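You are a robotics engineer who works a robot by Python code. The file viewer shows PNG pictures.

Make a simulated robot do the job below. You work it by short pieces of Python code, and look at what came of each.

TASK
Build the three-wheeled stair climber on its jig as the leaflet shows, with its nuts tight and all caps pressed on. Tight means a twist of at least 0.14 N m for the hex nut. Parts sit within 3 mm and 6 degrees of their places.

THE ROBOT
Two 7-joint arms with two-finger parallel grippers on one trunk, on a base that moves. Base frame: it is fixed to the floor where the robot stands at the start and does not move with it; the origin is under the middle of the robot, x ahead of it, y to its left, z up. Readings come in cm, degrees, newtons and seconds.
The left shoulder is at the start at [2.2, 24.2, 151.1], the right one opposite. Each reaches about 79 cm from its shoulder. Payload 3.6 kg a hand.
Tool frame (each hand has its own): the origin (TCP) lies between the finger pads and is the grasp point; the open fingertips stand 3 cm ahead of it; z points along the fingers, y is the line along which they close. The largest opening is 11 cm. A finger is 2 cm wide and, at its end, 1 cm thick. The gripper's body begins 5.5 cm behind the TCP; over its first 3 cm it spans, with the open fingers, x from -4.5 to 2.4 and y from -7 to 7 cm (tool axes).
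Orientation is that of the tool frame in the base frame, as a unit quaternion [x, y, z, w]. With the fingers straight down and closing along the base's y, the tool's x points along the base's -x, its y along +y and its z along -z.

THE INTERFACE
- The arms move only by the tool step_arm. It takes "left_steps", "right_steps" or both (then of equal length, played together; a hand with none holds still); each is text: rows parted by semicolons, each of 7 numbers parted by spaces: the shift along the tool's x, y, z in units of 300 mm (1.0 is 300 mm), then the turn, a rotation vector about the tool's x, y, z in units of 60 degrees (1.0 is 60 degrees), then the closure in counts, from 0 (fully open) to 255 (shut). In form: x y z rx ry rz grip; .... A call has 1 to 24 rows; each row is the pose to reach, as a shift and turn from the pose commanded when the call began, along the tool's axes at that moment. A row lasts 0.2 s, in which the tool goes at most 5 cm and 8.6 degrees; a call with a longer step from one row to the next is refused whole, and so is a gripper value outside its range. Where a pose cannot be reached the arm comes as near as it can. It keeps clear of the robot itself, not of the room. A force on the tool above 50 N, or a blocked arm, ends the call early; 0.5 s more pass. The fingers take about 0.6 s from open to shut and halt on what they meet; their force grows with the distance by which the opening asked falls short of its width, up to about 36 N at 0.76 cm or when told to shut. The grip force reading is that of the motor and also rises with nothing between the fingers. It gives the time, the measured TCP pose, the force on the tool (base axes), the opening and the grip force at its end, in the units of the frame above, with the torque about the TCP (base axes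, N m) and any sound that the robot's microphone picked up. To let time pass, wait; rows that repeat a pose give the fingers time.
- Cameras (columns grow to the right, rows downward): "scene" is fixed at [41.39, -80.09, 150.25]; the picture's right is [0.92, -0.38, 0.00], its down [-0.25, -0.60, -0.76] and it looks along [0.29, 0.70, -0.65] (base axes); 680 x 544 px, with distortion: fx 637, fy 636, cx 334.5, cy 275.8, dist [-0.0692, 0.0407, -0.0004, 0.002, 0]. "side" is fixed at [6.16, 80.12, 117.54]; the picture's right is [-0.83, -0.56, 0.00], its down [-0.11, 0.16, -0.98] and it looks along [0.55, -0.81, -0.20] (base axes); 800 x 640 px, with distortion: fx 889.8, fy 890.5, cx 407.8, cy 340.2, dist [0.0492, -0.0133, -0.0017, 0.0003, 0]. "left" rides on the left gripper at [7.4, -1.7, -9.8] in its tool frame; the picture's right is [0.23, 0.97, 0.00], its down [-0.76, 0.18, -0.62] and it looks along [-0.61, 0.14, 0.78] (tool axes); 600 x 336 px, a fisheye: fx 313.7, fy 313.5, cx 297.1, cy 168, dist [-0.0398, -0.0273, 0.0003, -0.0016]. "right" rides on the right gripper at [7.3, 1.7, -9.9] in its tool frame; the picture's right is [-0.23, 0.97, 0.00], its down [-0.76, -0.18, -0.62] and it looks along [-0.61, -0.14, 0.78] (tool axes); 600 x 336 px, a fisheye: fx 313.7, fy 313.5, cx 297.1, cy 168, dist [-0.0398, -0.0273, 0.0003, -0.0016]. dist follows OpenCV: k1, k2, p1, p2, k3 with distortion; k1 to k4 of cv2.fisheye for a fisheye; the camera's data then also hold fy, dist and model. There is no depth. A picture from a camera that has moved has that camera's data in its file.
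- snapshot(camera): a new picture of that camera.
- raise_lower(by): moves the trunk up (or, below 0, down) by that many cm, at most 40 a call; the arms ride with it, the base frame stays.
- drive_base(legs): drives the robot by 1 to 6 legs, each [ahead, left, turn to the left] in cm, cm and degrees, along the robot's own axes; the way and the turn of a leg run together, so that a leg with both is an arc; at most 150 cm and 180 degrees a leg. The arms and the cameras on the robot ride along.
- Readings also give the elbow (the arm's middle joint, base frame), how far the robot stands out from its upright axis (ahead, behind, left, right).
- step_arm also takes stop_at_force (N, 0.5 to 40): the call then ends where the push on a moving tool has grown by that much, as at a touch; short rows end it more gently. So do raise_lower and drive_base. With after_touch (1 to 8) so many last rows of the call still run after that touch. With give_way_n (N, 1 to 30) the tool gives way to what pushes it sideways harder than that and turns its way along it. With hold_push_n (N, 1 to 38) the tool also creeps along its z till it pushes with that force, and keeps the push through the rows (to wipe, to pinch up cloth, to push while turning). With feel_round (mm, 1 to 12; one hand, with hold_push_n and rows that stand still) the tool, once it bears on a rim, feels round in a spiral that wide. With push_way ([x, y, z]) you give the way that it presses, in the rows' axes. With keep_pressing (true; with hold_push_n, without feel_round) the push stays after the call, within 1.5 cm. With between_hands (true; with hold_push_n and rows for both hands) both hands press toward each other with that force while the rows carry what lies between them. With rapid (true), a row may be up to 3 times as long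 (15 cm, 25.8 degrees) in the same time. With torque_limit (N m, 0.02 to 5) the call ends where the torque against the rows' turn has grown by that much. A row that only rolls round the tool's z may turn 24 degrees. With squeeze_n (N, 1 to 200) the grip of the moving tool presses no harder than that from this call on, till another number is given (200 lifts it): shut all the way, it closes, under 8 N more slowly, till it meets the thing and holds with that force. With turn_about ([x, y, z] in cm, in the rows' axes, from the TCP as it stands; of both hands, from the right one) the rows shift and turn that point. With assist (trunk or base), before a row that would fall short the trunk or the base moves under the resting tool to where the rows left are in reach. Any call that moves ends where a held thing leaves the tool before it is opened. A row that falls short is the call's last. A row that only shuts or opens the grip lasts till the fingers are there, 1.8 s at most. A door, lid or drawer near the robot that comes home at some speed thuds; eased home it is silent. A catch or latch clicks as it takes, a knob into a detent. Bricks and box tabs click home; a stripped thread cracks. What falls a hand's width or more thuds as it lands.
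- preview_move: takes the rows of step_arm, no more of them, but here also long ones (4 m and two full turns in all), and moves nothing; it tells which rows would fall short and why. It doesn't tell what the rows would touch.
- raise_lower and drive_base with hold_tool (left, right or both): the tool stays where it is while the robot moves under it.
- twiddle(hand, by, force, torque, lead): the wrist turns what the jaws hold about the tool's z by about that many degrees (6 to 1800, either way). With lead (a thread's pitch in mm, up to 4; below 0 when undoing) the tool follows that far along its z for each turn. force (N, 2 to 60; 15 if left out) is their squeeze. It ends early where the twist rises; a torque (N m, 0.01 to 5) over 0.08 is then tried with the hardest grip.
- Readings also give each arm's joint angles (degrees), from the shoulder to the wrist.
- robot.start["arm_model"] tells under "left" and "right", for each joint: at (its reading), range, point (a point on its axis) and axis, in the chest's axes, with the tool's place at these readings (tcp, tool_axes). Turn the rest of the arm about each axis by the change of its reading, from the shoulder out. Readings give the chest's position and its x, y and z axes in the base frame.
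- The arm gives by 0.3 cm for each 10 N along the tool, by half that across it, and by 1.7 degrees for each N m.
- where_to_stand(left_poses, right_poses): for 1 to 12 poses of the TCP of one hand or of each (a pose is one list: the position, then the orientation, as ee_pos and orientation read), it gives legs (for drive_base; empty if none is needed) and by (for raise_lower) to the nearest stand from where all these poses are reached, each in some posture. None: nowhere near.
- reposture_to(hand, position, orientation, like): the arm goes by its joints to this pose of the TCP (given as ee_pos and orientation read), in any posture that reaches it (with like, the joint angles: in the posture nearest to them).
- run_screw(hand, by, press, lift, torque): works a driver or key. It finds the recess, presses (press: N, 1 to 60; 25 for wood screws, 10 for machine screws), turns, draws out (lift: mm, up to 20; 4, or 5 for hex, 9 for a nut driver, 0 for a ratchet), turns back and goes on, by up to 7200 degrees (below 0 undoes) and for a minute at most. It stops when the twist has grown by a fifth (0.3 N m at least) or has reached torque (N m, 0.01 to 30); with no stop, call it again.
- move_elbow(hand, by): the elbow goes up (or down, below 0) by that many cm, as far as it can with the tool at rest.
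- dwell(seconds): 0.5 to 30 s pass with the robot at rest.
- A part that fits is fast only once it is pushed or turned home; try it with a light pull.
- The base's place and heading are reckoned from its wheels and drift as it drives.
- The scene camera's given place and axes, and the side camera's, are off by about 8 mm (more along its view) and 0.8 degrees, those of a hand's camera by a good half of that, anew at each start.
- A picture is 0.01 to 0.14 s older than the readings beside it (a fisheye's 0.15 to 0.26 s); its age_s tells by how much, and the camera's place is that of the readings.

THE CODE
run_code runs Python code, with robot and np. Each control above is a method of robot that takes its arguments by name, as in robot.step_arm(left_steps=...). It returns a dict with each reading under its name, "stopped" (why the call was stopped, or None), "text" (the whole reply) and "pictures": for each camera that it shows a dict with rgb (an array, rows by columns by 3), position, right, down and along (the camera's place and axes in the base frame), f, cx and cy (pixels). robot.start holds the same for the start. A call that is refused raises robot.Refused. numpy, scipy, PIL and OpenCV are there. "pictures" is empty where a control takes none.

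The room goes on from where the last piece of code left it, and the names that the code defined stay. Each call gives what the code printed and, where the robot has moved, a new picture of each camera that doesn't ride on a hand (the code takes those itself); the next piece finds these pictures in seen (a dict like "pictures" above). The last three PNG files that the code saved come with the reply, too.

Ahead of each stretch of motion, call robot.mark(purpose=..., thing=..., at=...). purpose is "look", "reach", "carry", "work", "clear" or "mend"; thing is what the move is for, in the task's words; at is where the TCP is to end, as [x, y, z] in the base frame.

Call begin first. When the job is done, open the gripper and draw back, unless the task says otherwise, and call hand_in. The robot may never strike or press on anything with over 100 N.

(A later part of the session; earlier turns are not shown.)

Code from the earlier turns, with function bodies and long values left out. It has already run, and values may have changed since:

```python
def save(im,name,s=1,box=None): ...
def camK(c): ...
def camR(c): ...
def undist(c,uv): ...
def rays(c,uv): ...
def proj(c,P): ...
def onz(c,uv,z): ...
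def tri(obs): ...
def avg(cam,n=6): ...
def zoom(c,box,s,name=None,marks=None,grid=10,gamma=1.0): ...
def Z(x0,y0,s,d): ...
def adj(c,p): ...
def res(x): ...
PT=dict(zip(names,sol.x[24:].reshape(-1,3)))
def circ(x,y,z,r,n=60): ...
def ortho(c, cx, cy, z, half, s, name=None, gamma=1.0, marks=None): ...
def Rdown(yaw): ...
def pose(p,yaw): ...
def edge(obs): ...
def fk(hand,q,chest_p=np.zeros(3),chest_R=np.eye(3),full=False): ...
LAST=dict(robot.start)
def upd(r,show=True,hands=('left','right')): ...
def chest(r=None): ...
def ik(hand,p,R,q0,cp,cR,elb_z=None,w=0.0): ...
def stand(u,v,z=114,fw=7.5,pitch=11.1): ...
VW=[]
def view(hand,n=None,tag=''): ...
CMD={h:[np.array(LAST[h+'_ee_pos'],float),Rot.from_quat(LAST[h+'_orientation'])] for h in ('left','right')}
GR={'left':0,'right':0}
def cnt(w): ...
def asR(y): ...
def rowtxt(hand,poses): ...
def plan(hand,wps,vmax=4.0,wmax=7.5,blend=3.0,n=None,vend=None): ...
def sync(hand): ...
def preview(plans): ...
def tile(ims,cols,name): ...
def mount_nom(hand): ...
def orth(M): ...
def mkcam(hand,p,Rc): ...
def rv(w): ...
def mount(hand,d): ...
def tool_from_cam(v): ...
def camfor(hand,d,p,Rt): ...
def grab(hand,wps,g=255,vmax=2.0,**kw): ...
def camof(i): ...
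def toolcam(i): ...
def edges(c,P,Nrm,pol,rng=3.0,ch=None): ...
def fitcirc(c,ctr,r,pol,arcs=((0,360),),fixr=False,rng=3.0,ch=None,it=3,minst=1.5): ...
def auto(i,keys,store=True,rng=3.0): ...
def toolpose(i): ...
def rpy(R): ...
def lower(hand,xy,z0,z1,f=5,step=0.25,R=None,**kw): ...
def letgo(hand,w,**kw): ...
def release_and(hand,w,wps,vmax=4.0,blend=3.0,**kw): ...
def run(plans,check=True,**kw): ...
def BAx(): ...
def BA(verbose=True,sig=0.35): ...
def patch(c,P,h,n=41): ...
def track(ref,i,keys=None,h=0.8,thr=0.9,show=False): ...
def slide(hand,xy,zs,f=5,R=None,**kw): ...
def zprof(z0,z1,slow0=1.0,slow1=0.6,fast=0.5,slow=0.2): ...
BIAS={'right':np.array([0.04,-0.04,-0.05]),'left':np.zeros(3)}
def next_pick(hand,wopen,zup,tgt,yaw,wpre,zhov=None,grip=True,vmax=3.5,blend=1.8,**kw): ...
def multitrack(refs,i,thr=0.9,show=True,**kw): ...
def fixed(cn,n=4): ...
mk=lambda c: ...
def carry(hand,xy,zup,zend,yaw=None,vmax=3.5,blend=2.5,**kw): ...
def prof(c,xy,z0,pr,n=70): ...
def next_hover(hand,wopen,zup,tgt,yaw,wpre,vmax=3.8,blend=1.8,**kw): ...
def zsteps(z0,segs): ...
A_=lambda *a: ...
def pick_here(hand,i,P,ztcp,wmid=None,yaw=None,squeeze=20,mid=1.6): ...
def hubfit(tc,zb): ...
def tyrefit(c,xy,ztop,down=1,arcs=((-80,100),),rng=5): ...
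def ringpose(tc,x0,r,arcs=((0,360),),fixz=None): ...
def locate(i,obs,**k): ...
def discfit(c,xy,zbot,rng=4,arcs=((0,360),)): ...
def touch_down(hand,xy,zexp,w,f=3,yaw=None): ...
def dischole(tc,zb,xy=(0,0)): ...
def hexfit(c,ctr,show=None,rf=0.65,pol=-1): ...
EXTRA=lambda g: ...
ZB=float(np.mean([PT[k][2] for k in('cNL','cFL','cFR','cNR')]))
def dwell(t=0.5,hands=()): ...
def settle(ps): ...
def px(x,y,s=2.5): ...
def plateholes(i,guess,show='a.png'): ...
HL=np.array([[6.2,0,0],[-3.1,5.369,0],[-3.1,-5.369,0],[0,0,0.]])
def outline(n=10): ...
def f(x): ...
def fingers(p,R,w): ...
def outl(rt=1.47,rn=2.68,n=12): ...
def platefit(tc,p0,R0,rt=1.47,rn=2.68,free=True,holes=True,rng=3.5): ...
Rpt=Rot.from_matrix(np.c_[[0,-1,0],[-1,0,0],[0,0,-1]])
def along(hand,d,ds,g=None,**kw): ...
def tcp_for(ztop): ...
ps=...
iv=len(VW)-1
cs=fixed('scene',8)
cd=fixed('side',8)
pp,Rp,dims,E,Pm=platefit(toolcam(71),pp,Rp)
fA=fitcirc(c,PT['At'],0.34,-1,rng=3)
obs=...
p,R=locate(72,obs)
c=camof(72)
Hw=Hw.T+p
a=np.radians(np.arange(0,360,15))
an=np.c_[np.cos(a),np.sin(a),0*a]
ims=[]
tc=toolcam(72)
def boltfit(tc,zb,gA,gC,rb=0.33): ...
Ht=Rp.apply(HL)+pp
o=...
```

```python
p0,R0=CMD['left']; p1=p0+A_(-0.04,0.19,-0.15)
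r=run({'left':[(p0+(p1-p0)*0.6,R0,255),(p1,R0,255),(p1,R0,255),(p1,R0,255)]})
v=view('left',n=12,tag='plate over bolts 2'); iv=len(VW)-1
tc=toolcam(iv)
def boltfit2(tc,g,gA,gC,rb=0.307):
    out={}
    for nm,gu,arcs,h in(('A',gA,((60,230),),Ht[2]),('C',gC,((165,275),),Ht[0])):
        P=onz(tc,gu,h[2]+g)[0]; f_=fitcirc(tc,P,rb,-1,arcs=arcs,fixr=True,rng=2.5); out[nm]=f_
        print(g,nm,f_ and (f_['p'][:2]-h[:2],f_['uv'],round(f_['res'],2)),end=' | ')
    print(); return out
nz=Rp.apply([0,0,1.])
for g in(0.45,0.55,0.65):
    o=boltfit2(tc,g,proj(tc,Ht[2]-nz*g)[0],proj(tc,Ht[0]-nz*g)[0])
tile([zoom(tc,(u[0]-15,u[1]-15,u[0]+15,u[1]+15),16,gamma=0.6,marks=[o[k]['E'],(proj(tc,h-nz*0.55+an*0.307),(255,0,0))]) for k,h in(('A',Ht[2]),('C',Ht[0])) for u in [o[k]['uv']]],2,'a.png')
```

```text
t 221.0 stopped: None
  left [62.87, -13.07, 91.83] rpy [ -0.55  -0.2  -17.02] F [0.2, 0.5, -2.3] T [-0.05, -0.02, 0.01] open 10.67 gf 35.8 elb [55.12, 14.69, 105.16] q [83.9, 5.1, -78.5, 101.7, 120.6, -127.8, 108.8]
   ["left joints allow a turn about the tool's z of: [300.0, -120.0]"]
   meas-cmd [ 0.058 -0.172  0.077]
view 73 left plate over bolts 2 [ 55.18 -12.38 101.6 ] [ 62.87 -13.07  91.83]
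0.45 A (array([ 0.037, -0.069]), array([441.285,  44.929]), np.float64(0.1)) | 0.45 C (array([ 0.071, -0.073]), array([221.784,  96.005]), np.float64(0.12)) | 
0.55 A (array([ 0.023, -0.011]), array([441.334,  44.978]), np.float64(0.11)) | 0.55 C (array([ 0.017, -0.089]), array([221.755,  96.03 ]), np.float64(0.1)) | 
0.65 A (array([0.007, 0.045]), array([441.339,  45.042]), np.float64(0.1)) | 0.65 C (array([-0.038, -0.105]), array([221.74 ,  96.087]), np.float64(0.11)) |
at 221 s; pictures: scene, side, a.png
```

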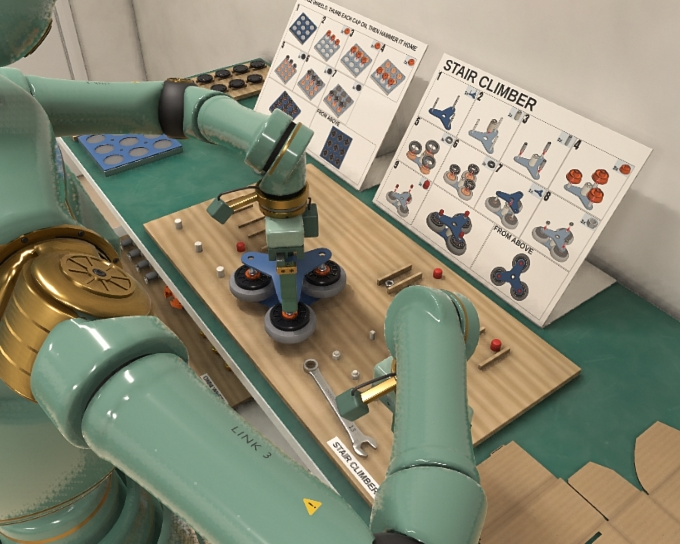

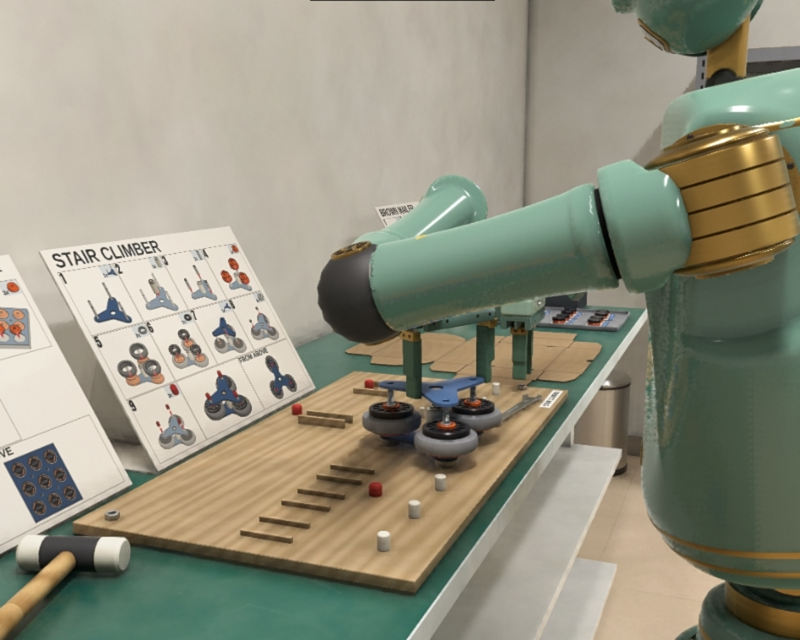

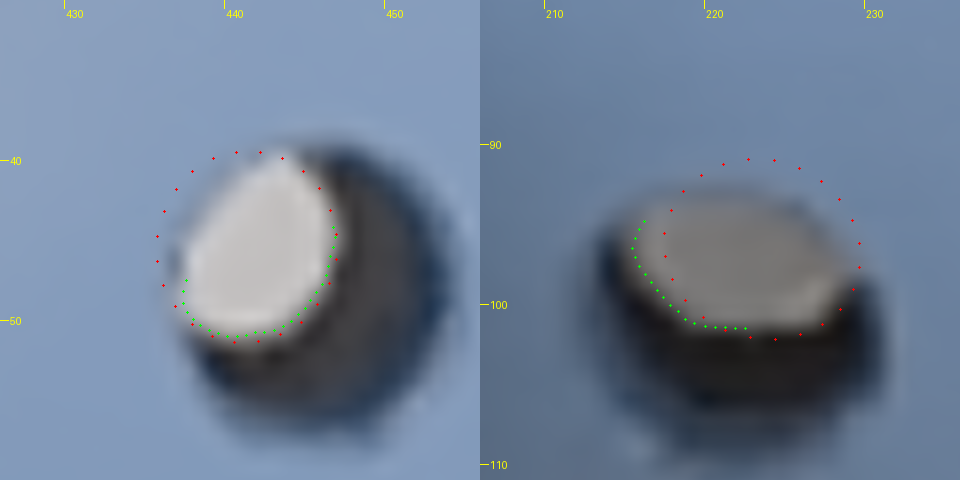

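```python
p0,R0=CMD['left']; xy=(p0+R0.apply([0.015,-0.04,0]))[:2]
r=slide('left',xy,zsteps(p0[2],[(91.0,.12),(90.0,.25),(89.0,.12)]),f=8)
r=dwell(0.5,hands=('left',))
v=view('left',n=12,tag='plate down'); iv=len(VW)-1
zoom(toolcam(iv),(150,0,480,230),4.6,'a.png',gamma=0.7)
cs=fixed('scene',8); cd=fixed('side',8)
tile([zoom(cs,(220,215,360,345),5.5,gamma=0.8),zoom(cd,(355,350,515,480),5.5,gamma=0.8)],2,'b.png')
```

```text
t 225.5 stopped: stopped in row 20 (left hand): the force on the tool changed by as much as was asked; the commanded pose now lies on the row's line, as far along as the tool got
  left [62.82, -13.05, 89.54] rpy [ -0.42  -0.29 -17.02] F [0.6, -0.7, 0.3] T [0.04, 0.04, -0.03] open 10.68 gf 36.0 elb [54.76, 14.47, 103.62] q [80.8, 5.3, -79.5, 101.2, 116.2, -126.4, 106.9]
   ["left joints allow a turn about the tool's z of: [290.0, -130.0]", "stopped in row 20 (left hand): the force on the tool changed by as much as was asked; the commanded pose now lies on the row's line, as far along as the tool got"]
   meas-cmd [ 0.034 -0.118  0.54 ]
t 226.0 stopped: None
  left [62.87, -13.04, 89.59] rpy [ -0.91  -0.13 -16.91] F [-0.2, -0.3, 0.0] T [0.03, -0.01, 0.02] open 10.67 gf 35.4 elb [54.63, 14.51, 103.36] q [80.6, 5.4, -79.2, 101.2, 116.2, -126.2, 106.4]
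view 74 left plate down [ 55.15 -12.38  99.33] [ 62.87 -13.04  89.59]
at 226 s; pictures: scene, side, a.png, b.png
```

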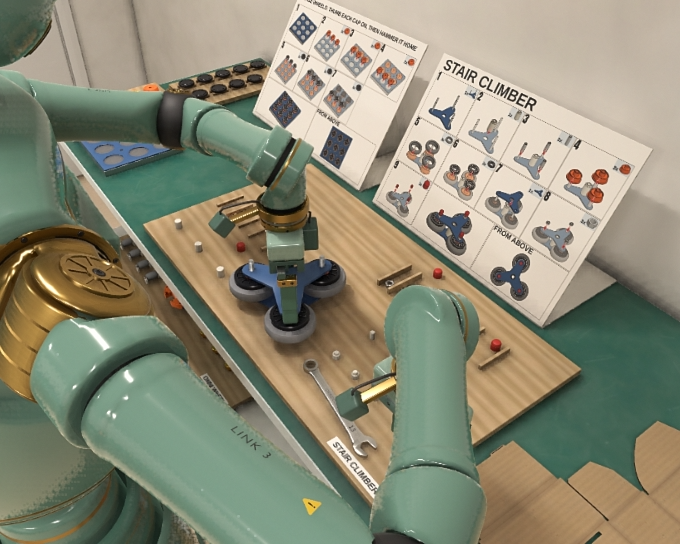

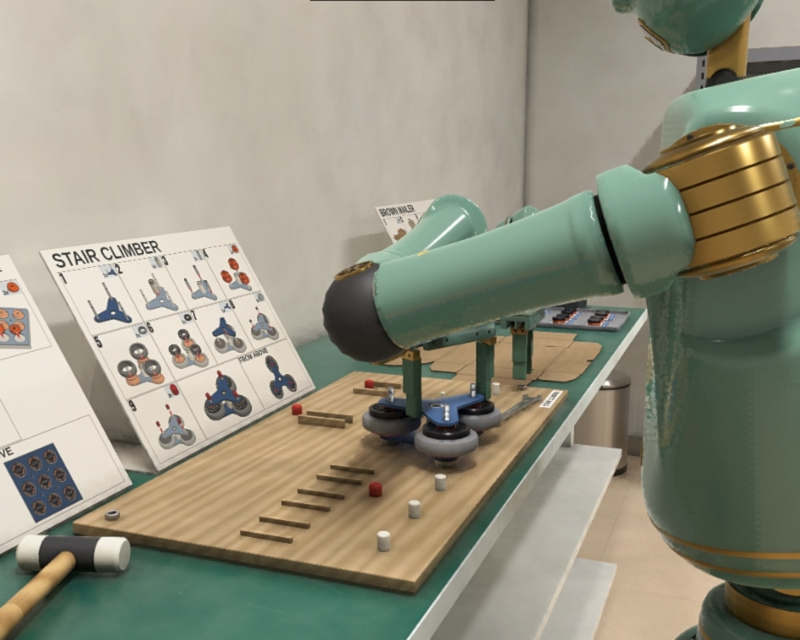

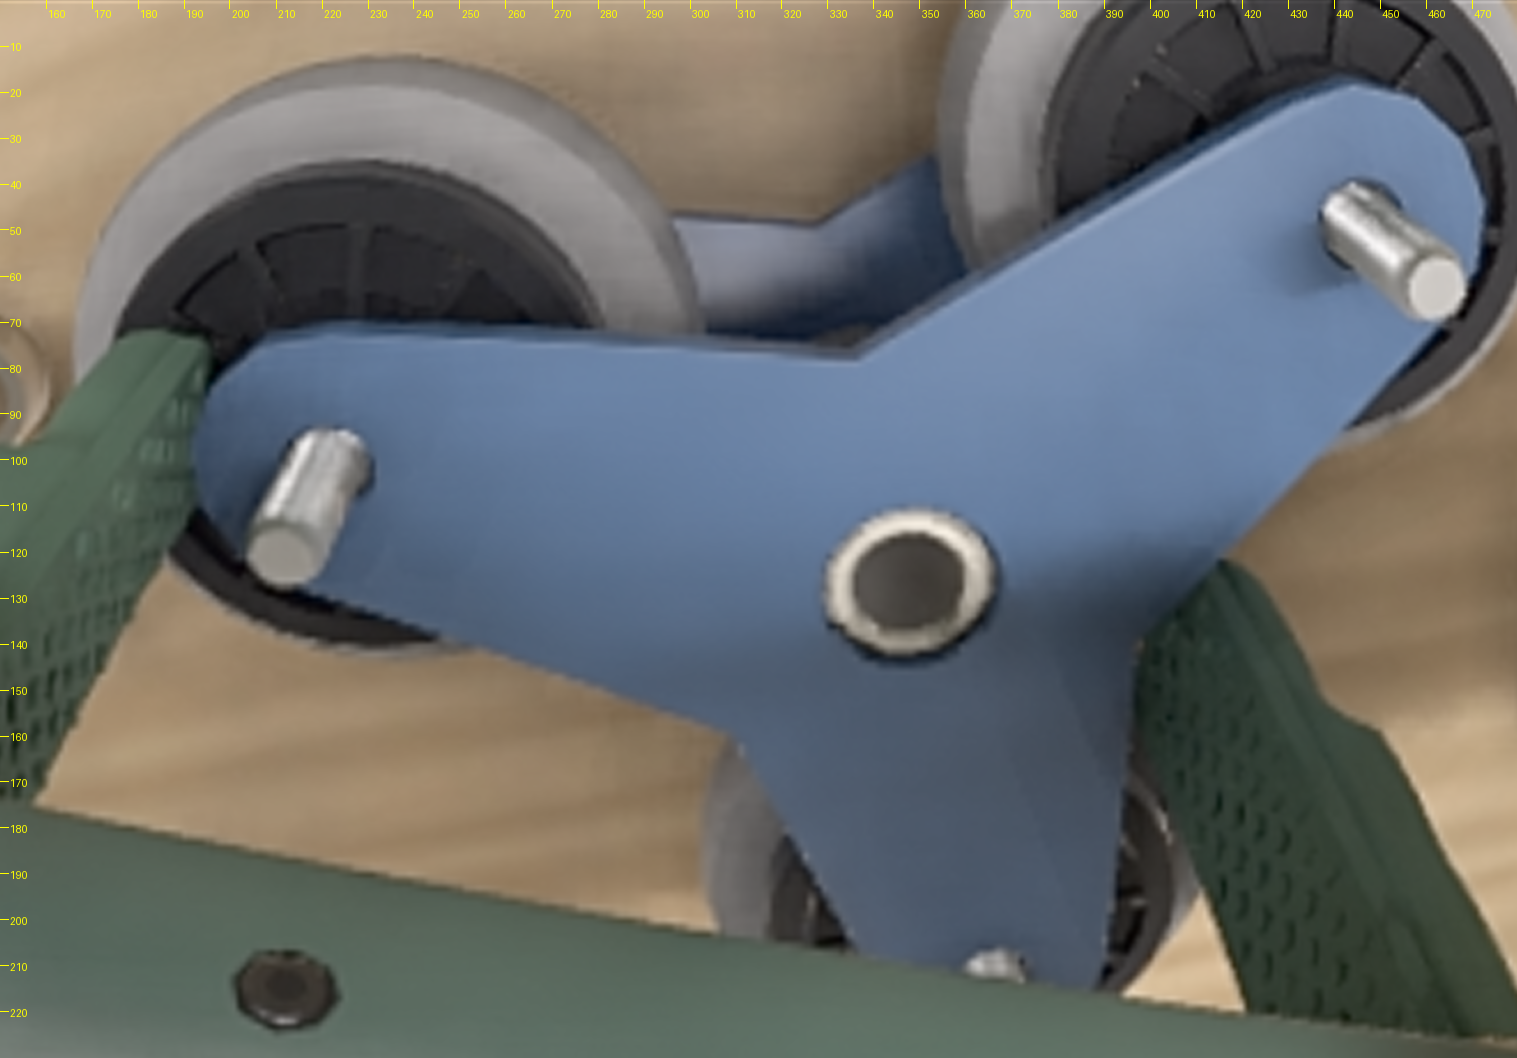

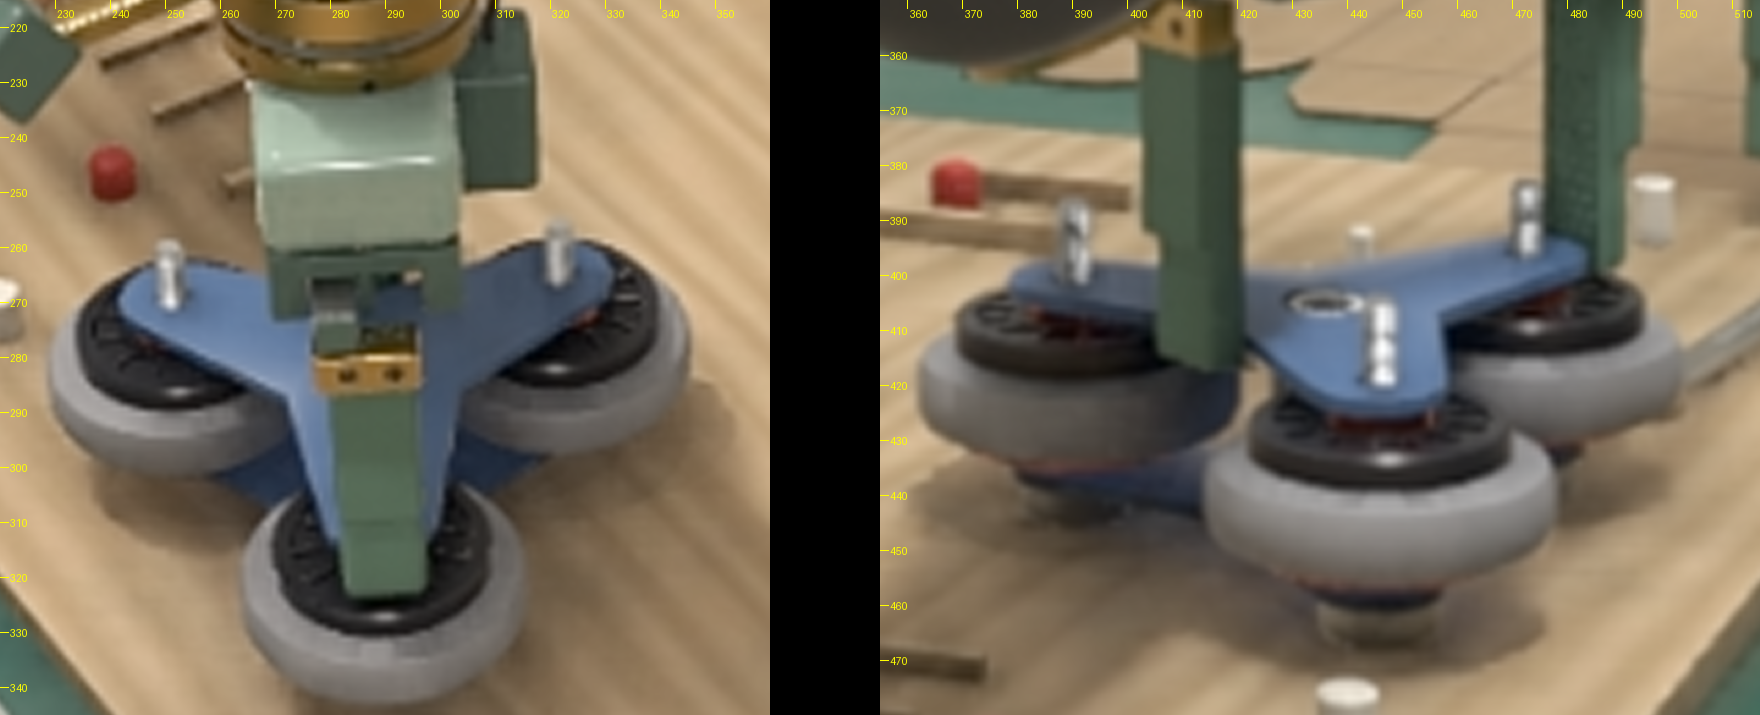

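```python
CMD['left'][0][2]=89.5
p0,R0=CMD['left']
robot.mark(purpose='clear',thing='blue top plate',at=[p0[0],p0[1],93.3])
r=run({'left':[(p0,R0,0)]})
print(LAST['left_opening'])
N1=PT['nut1']
if LAST['left_opening']>10.9:
    robot.mark(purpose='reach',thing='hex nut',at=[N1[0],N1[1],84.6])
    pre=[(p0+A_(0,0,dz),R0,0) for dz in(0.3,0.8)]
    keep=CMD['left']; CMD['left']=[pre[-1][0],R0]
    t=A_(N1[0],N1[1],86.4)-BIAS['left']*[1,0,0]
    ps=plan('left',[((p0[0],p0[1],93.6),None,None),((t[0],t[1],93.0),0.0,cnt(3.0)),(t,0.0,None)],vmax=4.2,blend=1.6)
    CMD['left']=keep
    r=run({'left':pre+settle(ps)})
    v=view('left',n=12,tag='above nut1'); iv=len(VW)-1; c=camof(iv)
    zoom(c,(0,0,600,336),2.5,'a.png',grid=50,marks=[proj(c,[PT[k] for k in('nut1','cFL')])])
    cs=fixed('scene',8); cd=fixed('side',8)
    tile([zoom(cs,(220,215,360,345),5.5,gamma=0.8),zoom(cd,(355,350,515,480),5.5,gamma=0.8)],2,'b.png')
```

```text
t 226.5 stopped: None
  left [62.83, -13.0, 89.55] rpy [ -0.91  -0.13 -16.91] F [-0.5, -0.7, 0.9] T [0.02, -0.01, 0.01] open 10.98 gf 0.1 elb [54.63, 14.51, 103.36] q [80.6, 5.5, -79.2, 101.3, 116.2, -126.2, 106.5]
   ["left joints allow a turn about the tool's z of: [290.0, -130.0]"]
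   meas-cmd [ 0.044 -0.068  0.05 ]
10.98
t 230.6 stopped: None
  left [79.15, 25.87, 86.44] rpy [ 0.   -0.23 -0.23] F [-0.1, 0.4, 0.8] T [-0.01, -0.01, 0.0] open 2.99 gf 0.1 elb [49.86, 24.91, 104.06] q [78.1, 25.6, -53.4, 50.4, 96.9, -117.2, 42.7]
   ["left joints allow a turn about the tool's z of: [210.0, -130.0]"]
   meas-cmd [-0.065 -0.052  0.04 ]
view 75 left above nut1 [71.59 24.06 96.17] [79.15 25.87 86.44]
at 231 s; pictures: scene, side, a.png, b.png
```

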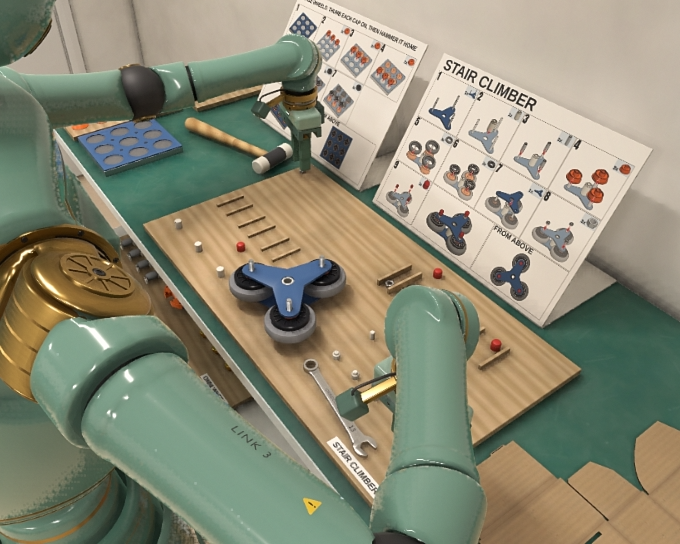

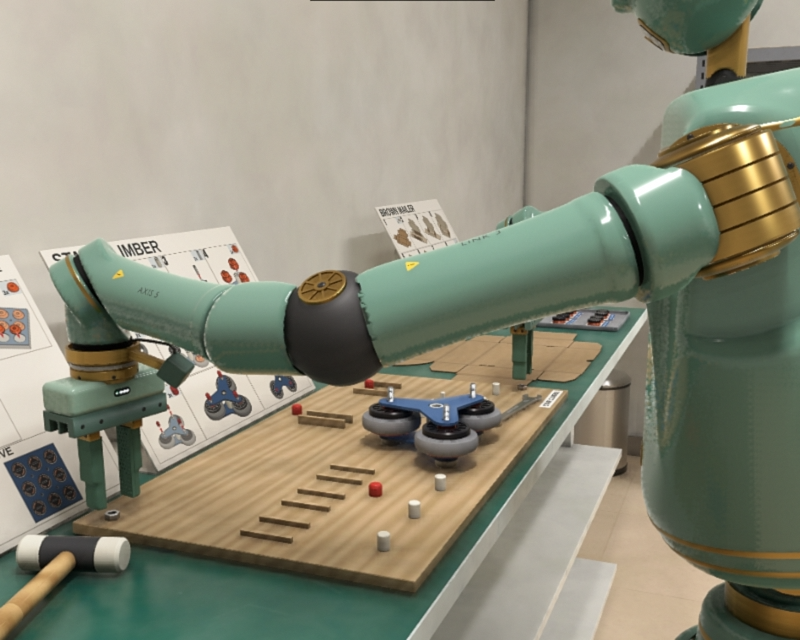

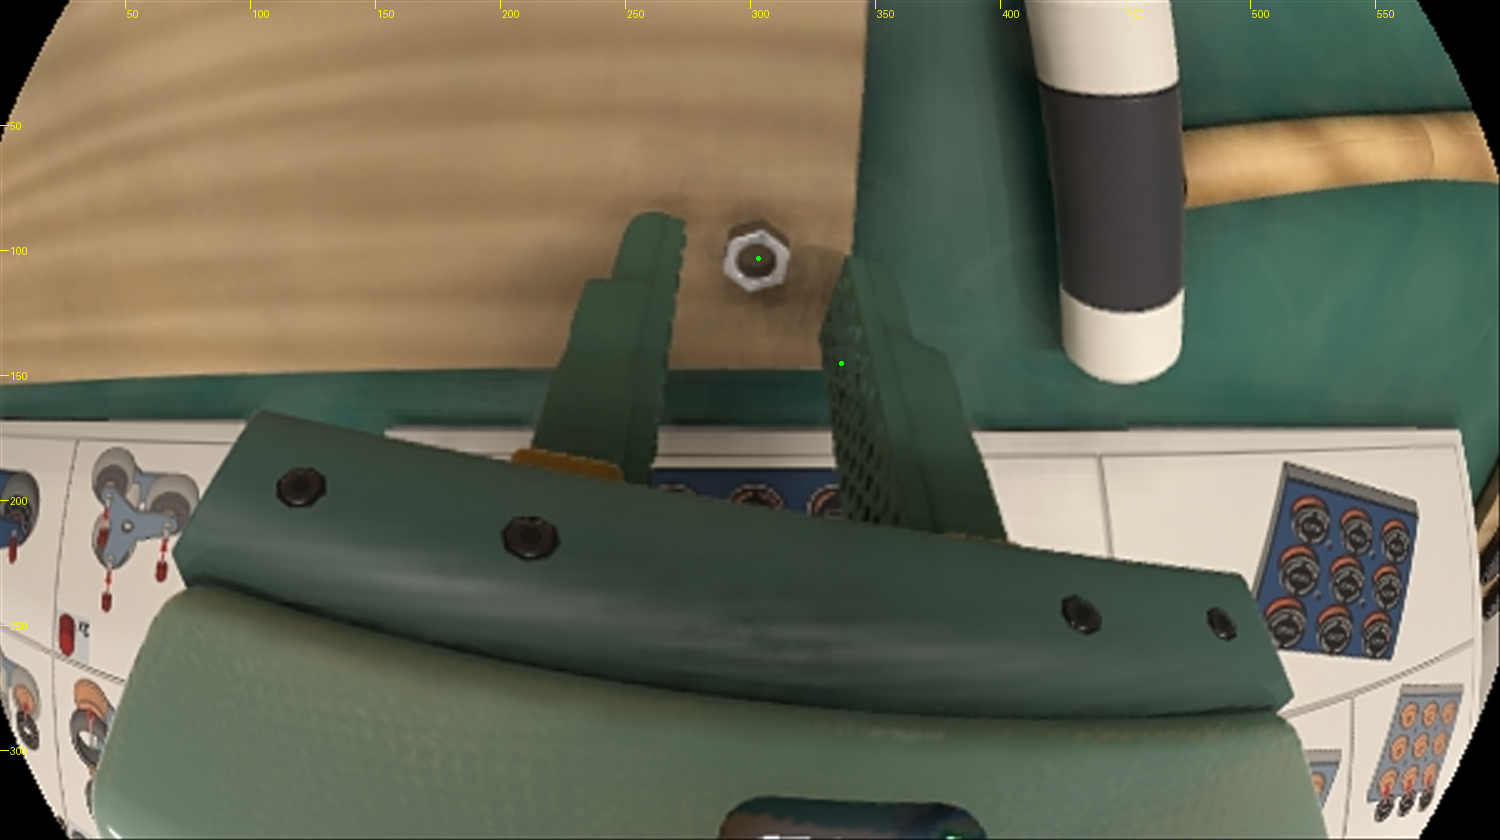

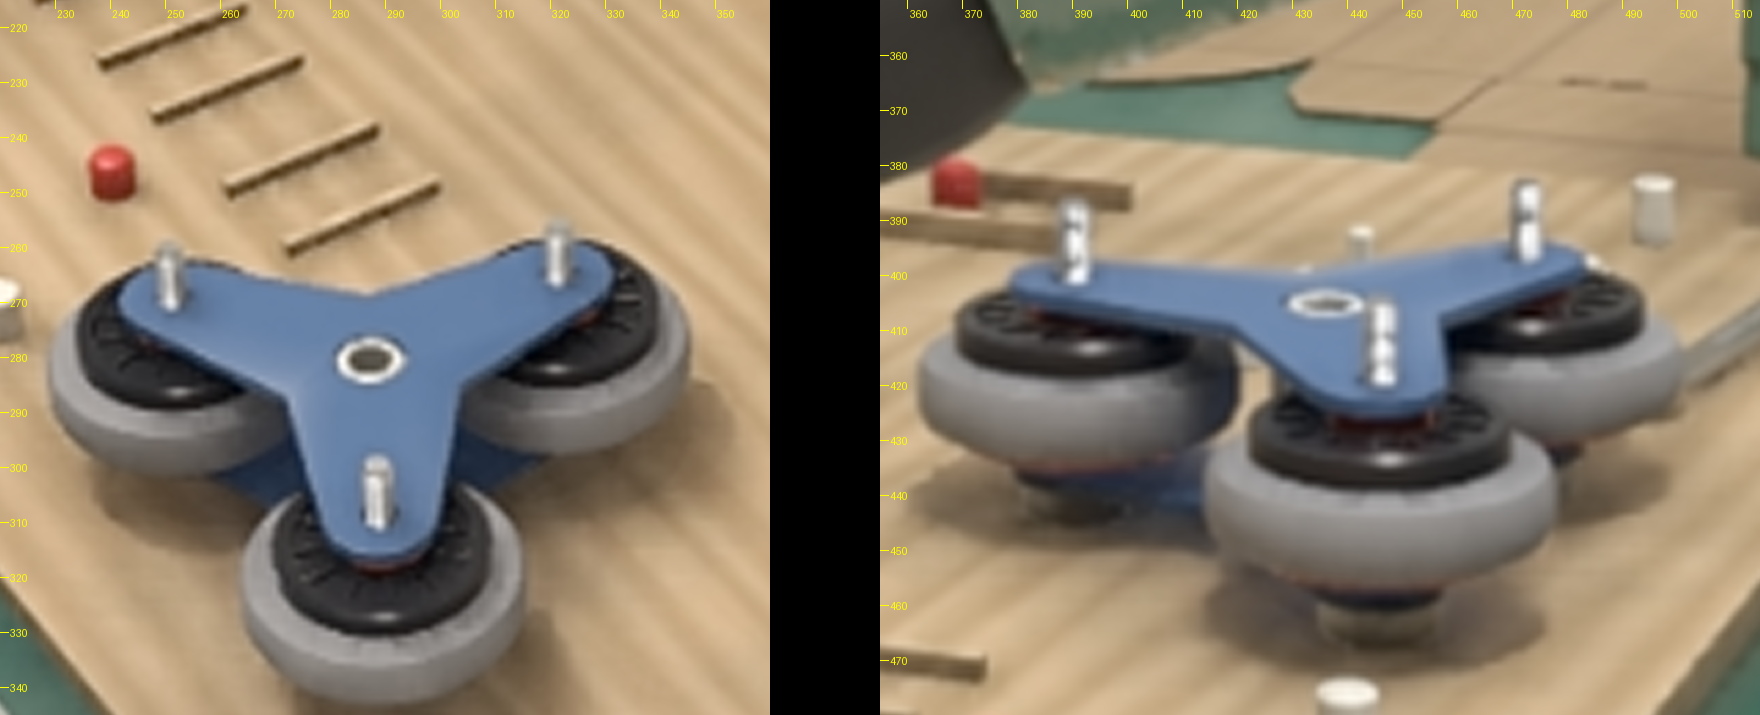

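```python
def nutfit(c,ctr,show=None,pol=-1,rf=0.65,up=1):
    """top face of a hex nut: hole circle + hexagon"""
    fh=fitcirc(c,ctr,0.42,1,rng=3,ch=[-0.3,0.3,1.0])
    th,st,G_=hexfit(c,fh['p'])
    a=np.radians(np.arange(0,360,15)); an=np.c_[np.cos(a),np.sin(a),0*a]
    print('hole',np.round(fh['p'],3),'r %.3f res %.2f'%(fh['r'],fh['res']),'flat normal %.1f (%.1f)'%(th,st),fh['uv'])
    u=fh['uv']; im=zoom(c,(u[0]-25,u[1]-28,u[0]+25,u[1]+22),12,show,marks=[fh['E'],(proj(c,G_),(255,0,0))],gamma=0.8)
    return fh['p'],th,im
tc=toolcam(75); zt=86.44-82.06
Pn,th,im=nutfit(tc,onz(tc,px(757,261),zt)[0],'a.png')
```

```text
hole [-0.285  0.114  4.38 ] r 0.431 res 0.11 flat normal 28.1 (11.8) [302.373 104.323]
at 231 s; pictures: a.png
```

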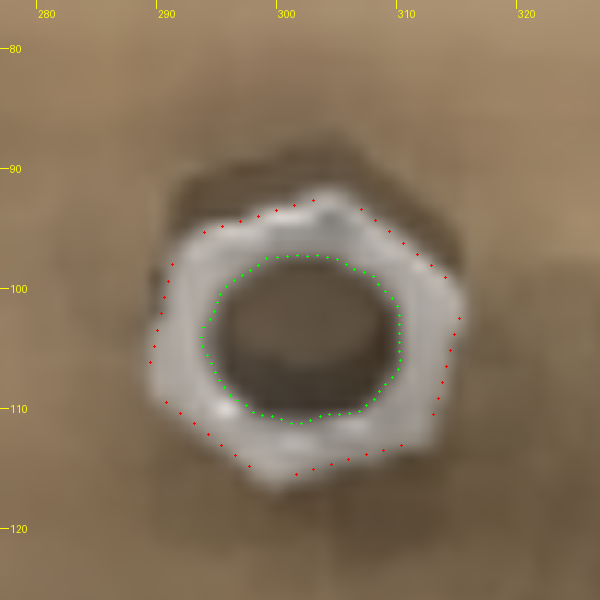

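```python
p0,R0=CMD['left']; xy=(p0+R0.apply([Pn[0],Pn[1],0]))[:2]
r=touch_down('left',xy,ZB+3.03,2.3,yaw=1.7)
v=view('left',n=12,tag='touch nut1'); iv=len(VW)-1; tc=toolcam(iv)
Pn,th,im=nutfit(tc,A_(0,0,2.38),'a.png')
```

```text
t 232.9 stopped: stopped in row 9 (left hand): the force on the tool changed by as much as was asked; the commanded pose now lies on the row's line, as far along as the tool got
  left [79.37, 25.87, 84.58] rpy [-0.   -0.11  1.6 ] F [-0.1, 0.9, 1.2] T [0.03, 0.06, -0.01] open 2.29 gf 0.0 elb [50.75, 24.34, 103.5] q [77.5, 23.8, -53.5, 46.2, 93.7, -113.2, 40.4]
   ["left joints allow a turn about the tool's z of: [210.0, -130.0]", "stopped in row 9 (left hand): the force on the tool changed by as much as was asked; the commanded pose now lies on the row's line, as far along as the tool got"]
   meas-cmd [-0.13  -0.165  0.49 ]
view 76 left touch nut1 [72.14 23.89 94.32] [79.37 25.87 84.58]
hole [0.102 0.08  2.38 ] r 0.434 res 0.13 flat normal 28.7 (11.0) [304.179 116.332]
at 233 s; pictures: scene, side, a.png
```

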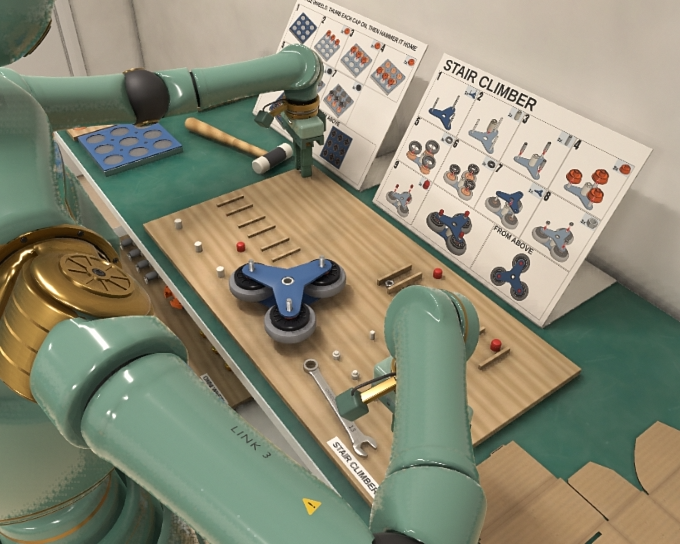

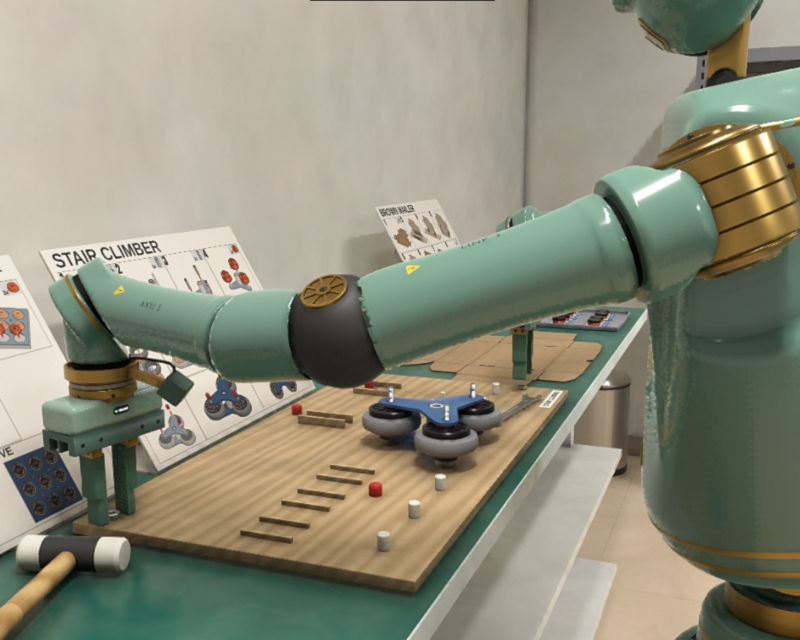

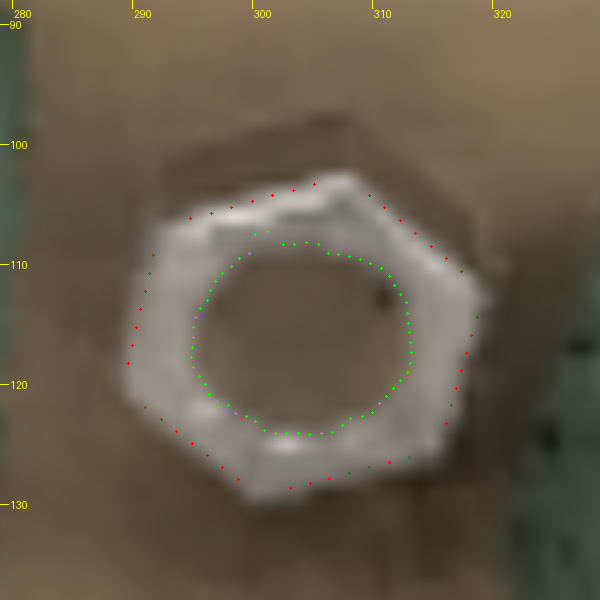

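```python
p0,R0=CMD['left']; p1=p0+R0.apply([0.10,0.07,-0.08]); R1=Rdown(2.7)
r=run({'left':[(p1,R1,GR['left']),(p1,R1,255)]},squeeze_n=20)
v=view('left',n=12,tag='nut1 gripped'); iv=len(VW)-1; tc=toolcam(iv)
Pn,th,im=nutfit(tc,A_(0,0,2.45))
tile([im,zoom(tc,(255,70,355,170),6,gamma=0.7)],2,'a.png')
```

```text
t 234.0 stopped: None
  left [79.44, 25.97, 84.6] rpy [0.   0.11 2.75] F [-1.0, 0.3, 0.4] T [0.01, 0.03, -0.03] open 1.24 gf 18.5 elb [50.75, 24.34, 103.5] q [77.6, 23.9, -53.5, 46.2, 94.0, -113.6, 41.7]
   ["left joints allow a turn about the tool's z of: [210.0, -130.0]"]
   meas-cmd [ 0.042 -0.132 -0.024]
view 77 left nut1 gripped [72.16 23.89 94.42] [79.44 25.97 84.6 ]
hole [-0.067 -0.002  2.45 ] r 0.427 res 0.23 flat normal 28.8 (4.8) [301.623 118.236]
at 234 s; pictures: scene, side, a.png
```

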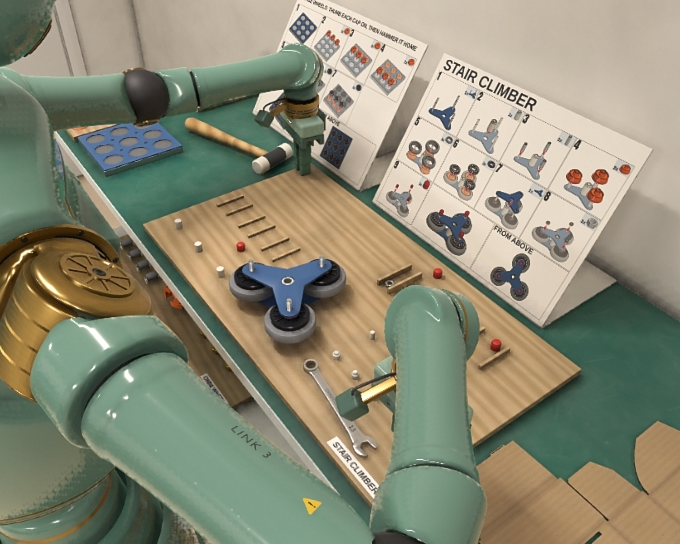

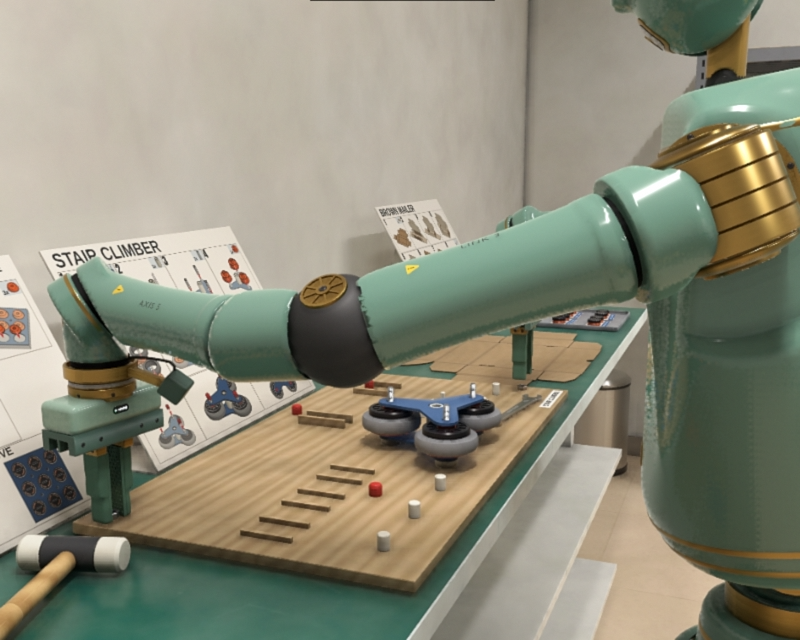

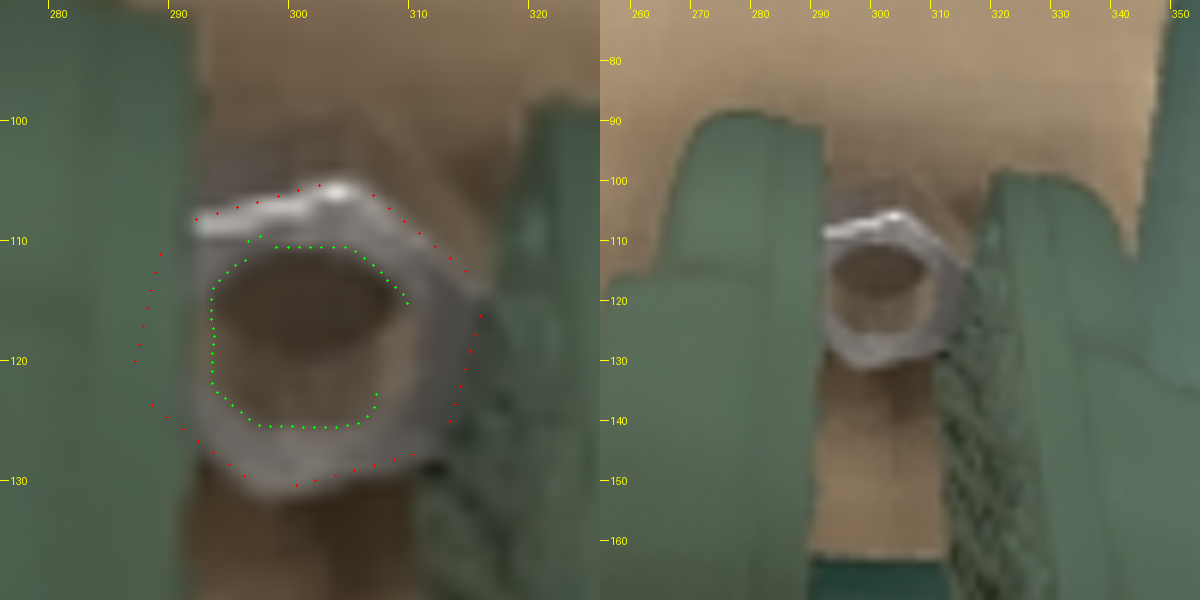

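```python
A=PT['At']; R1=Rdown(13); t=A-R1.apply([-0.05,0,0])
robot.mark(purpose='carry',thing='hex nut',at=[A[0],A[1],92.0])
r=carry('left',t[:2]-np.array([0.0,-0.05]),93.6,92.35,yaw=13,vmax=4.0,blend=2.0)
v=view('left',n=12,tag='nut1 near A'); iv=len(VW)-1; tc=toolcam(iv); c=camof(iv)
zoom(c,(0,0,600,336),2.5,'b.png',grid=50,marks=[proj(c,[PT[k] for k in('At','Bt','Ct','spT','nut2','cap2','cap1','r1a','r1b','r2a','r2b','q1','q2','q3','peg1','peg2','peg3')])])
cs=fixed('scene',8); cd=fixed('side',8)
tile([zoom(tc,(270,70,335,140),8,gamma=0.7),zoom(cs,(230,235,275,285),11,gamma=0.8),zoom(cd,(420,380,470,430),11,gamma=0.8)],3,'a.png')
```

```text
t 237.7 stopped: None
  left [59.26, -6.5, 92.28] rpy [ 0.11 -0.01 12.74] F [-0.6, -0.5, -0.3] T [-0.02, 0.01, 0.0] open 1.24 gf 18.0 elb [53.0, 21.33, 107.02] q [86.8, 18.5, -81.5, 116.6, 122.7, -123.6, 139.1]
   ["left joints allow a turn about the tool's z of: [330.0, -40.0]"]
   meas-cmd [ 0.036 -0.176 -0.07 ]
view 78 left nut1 near A [ 52.44  -9.83 101.88] [59.26 -6.5  92.28]
at 238 s; pictures: scene, side, b.png, a.png
```

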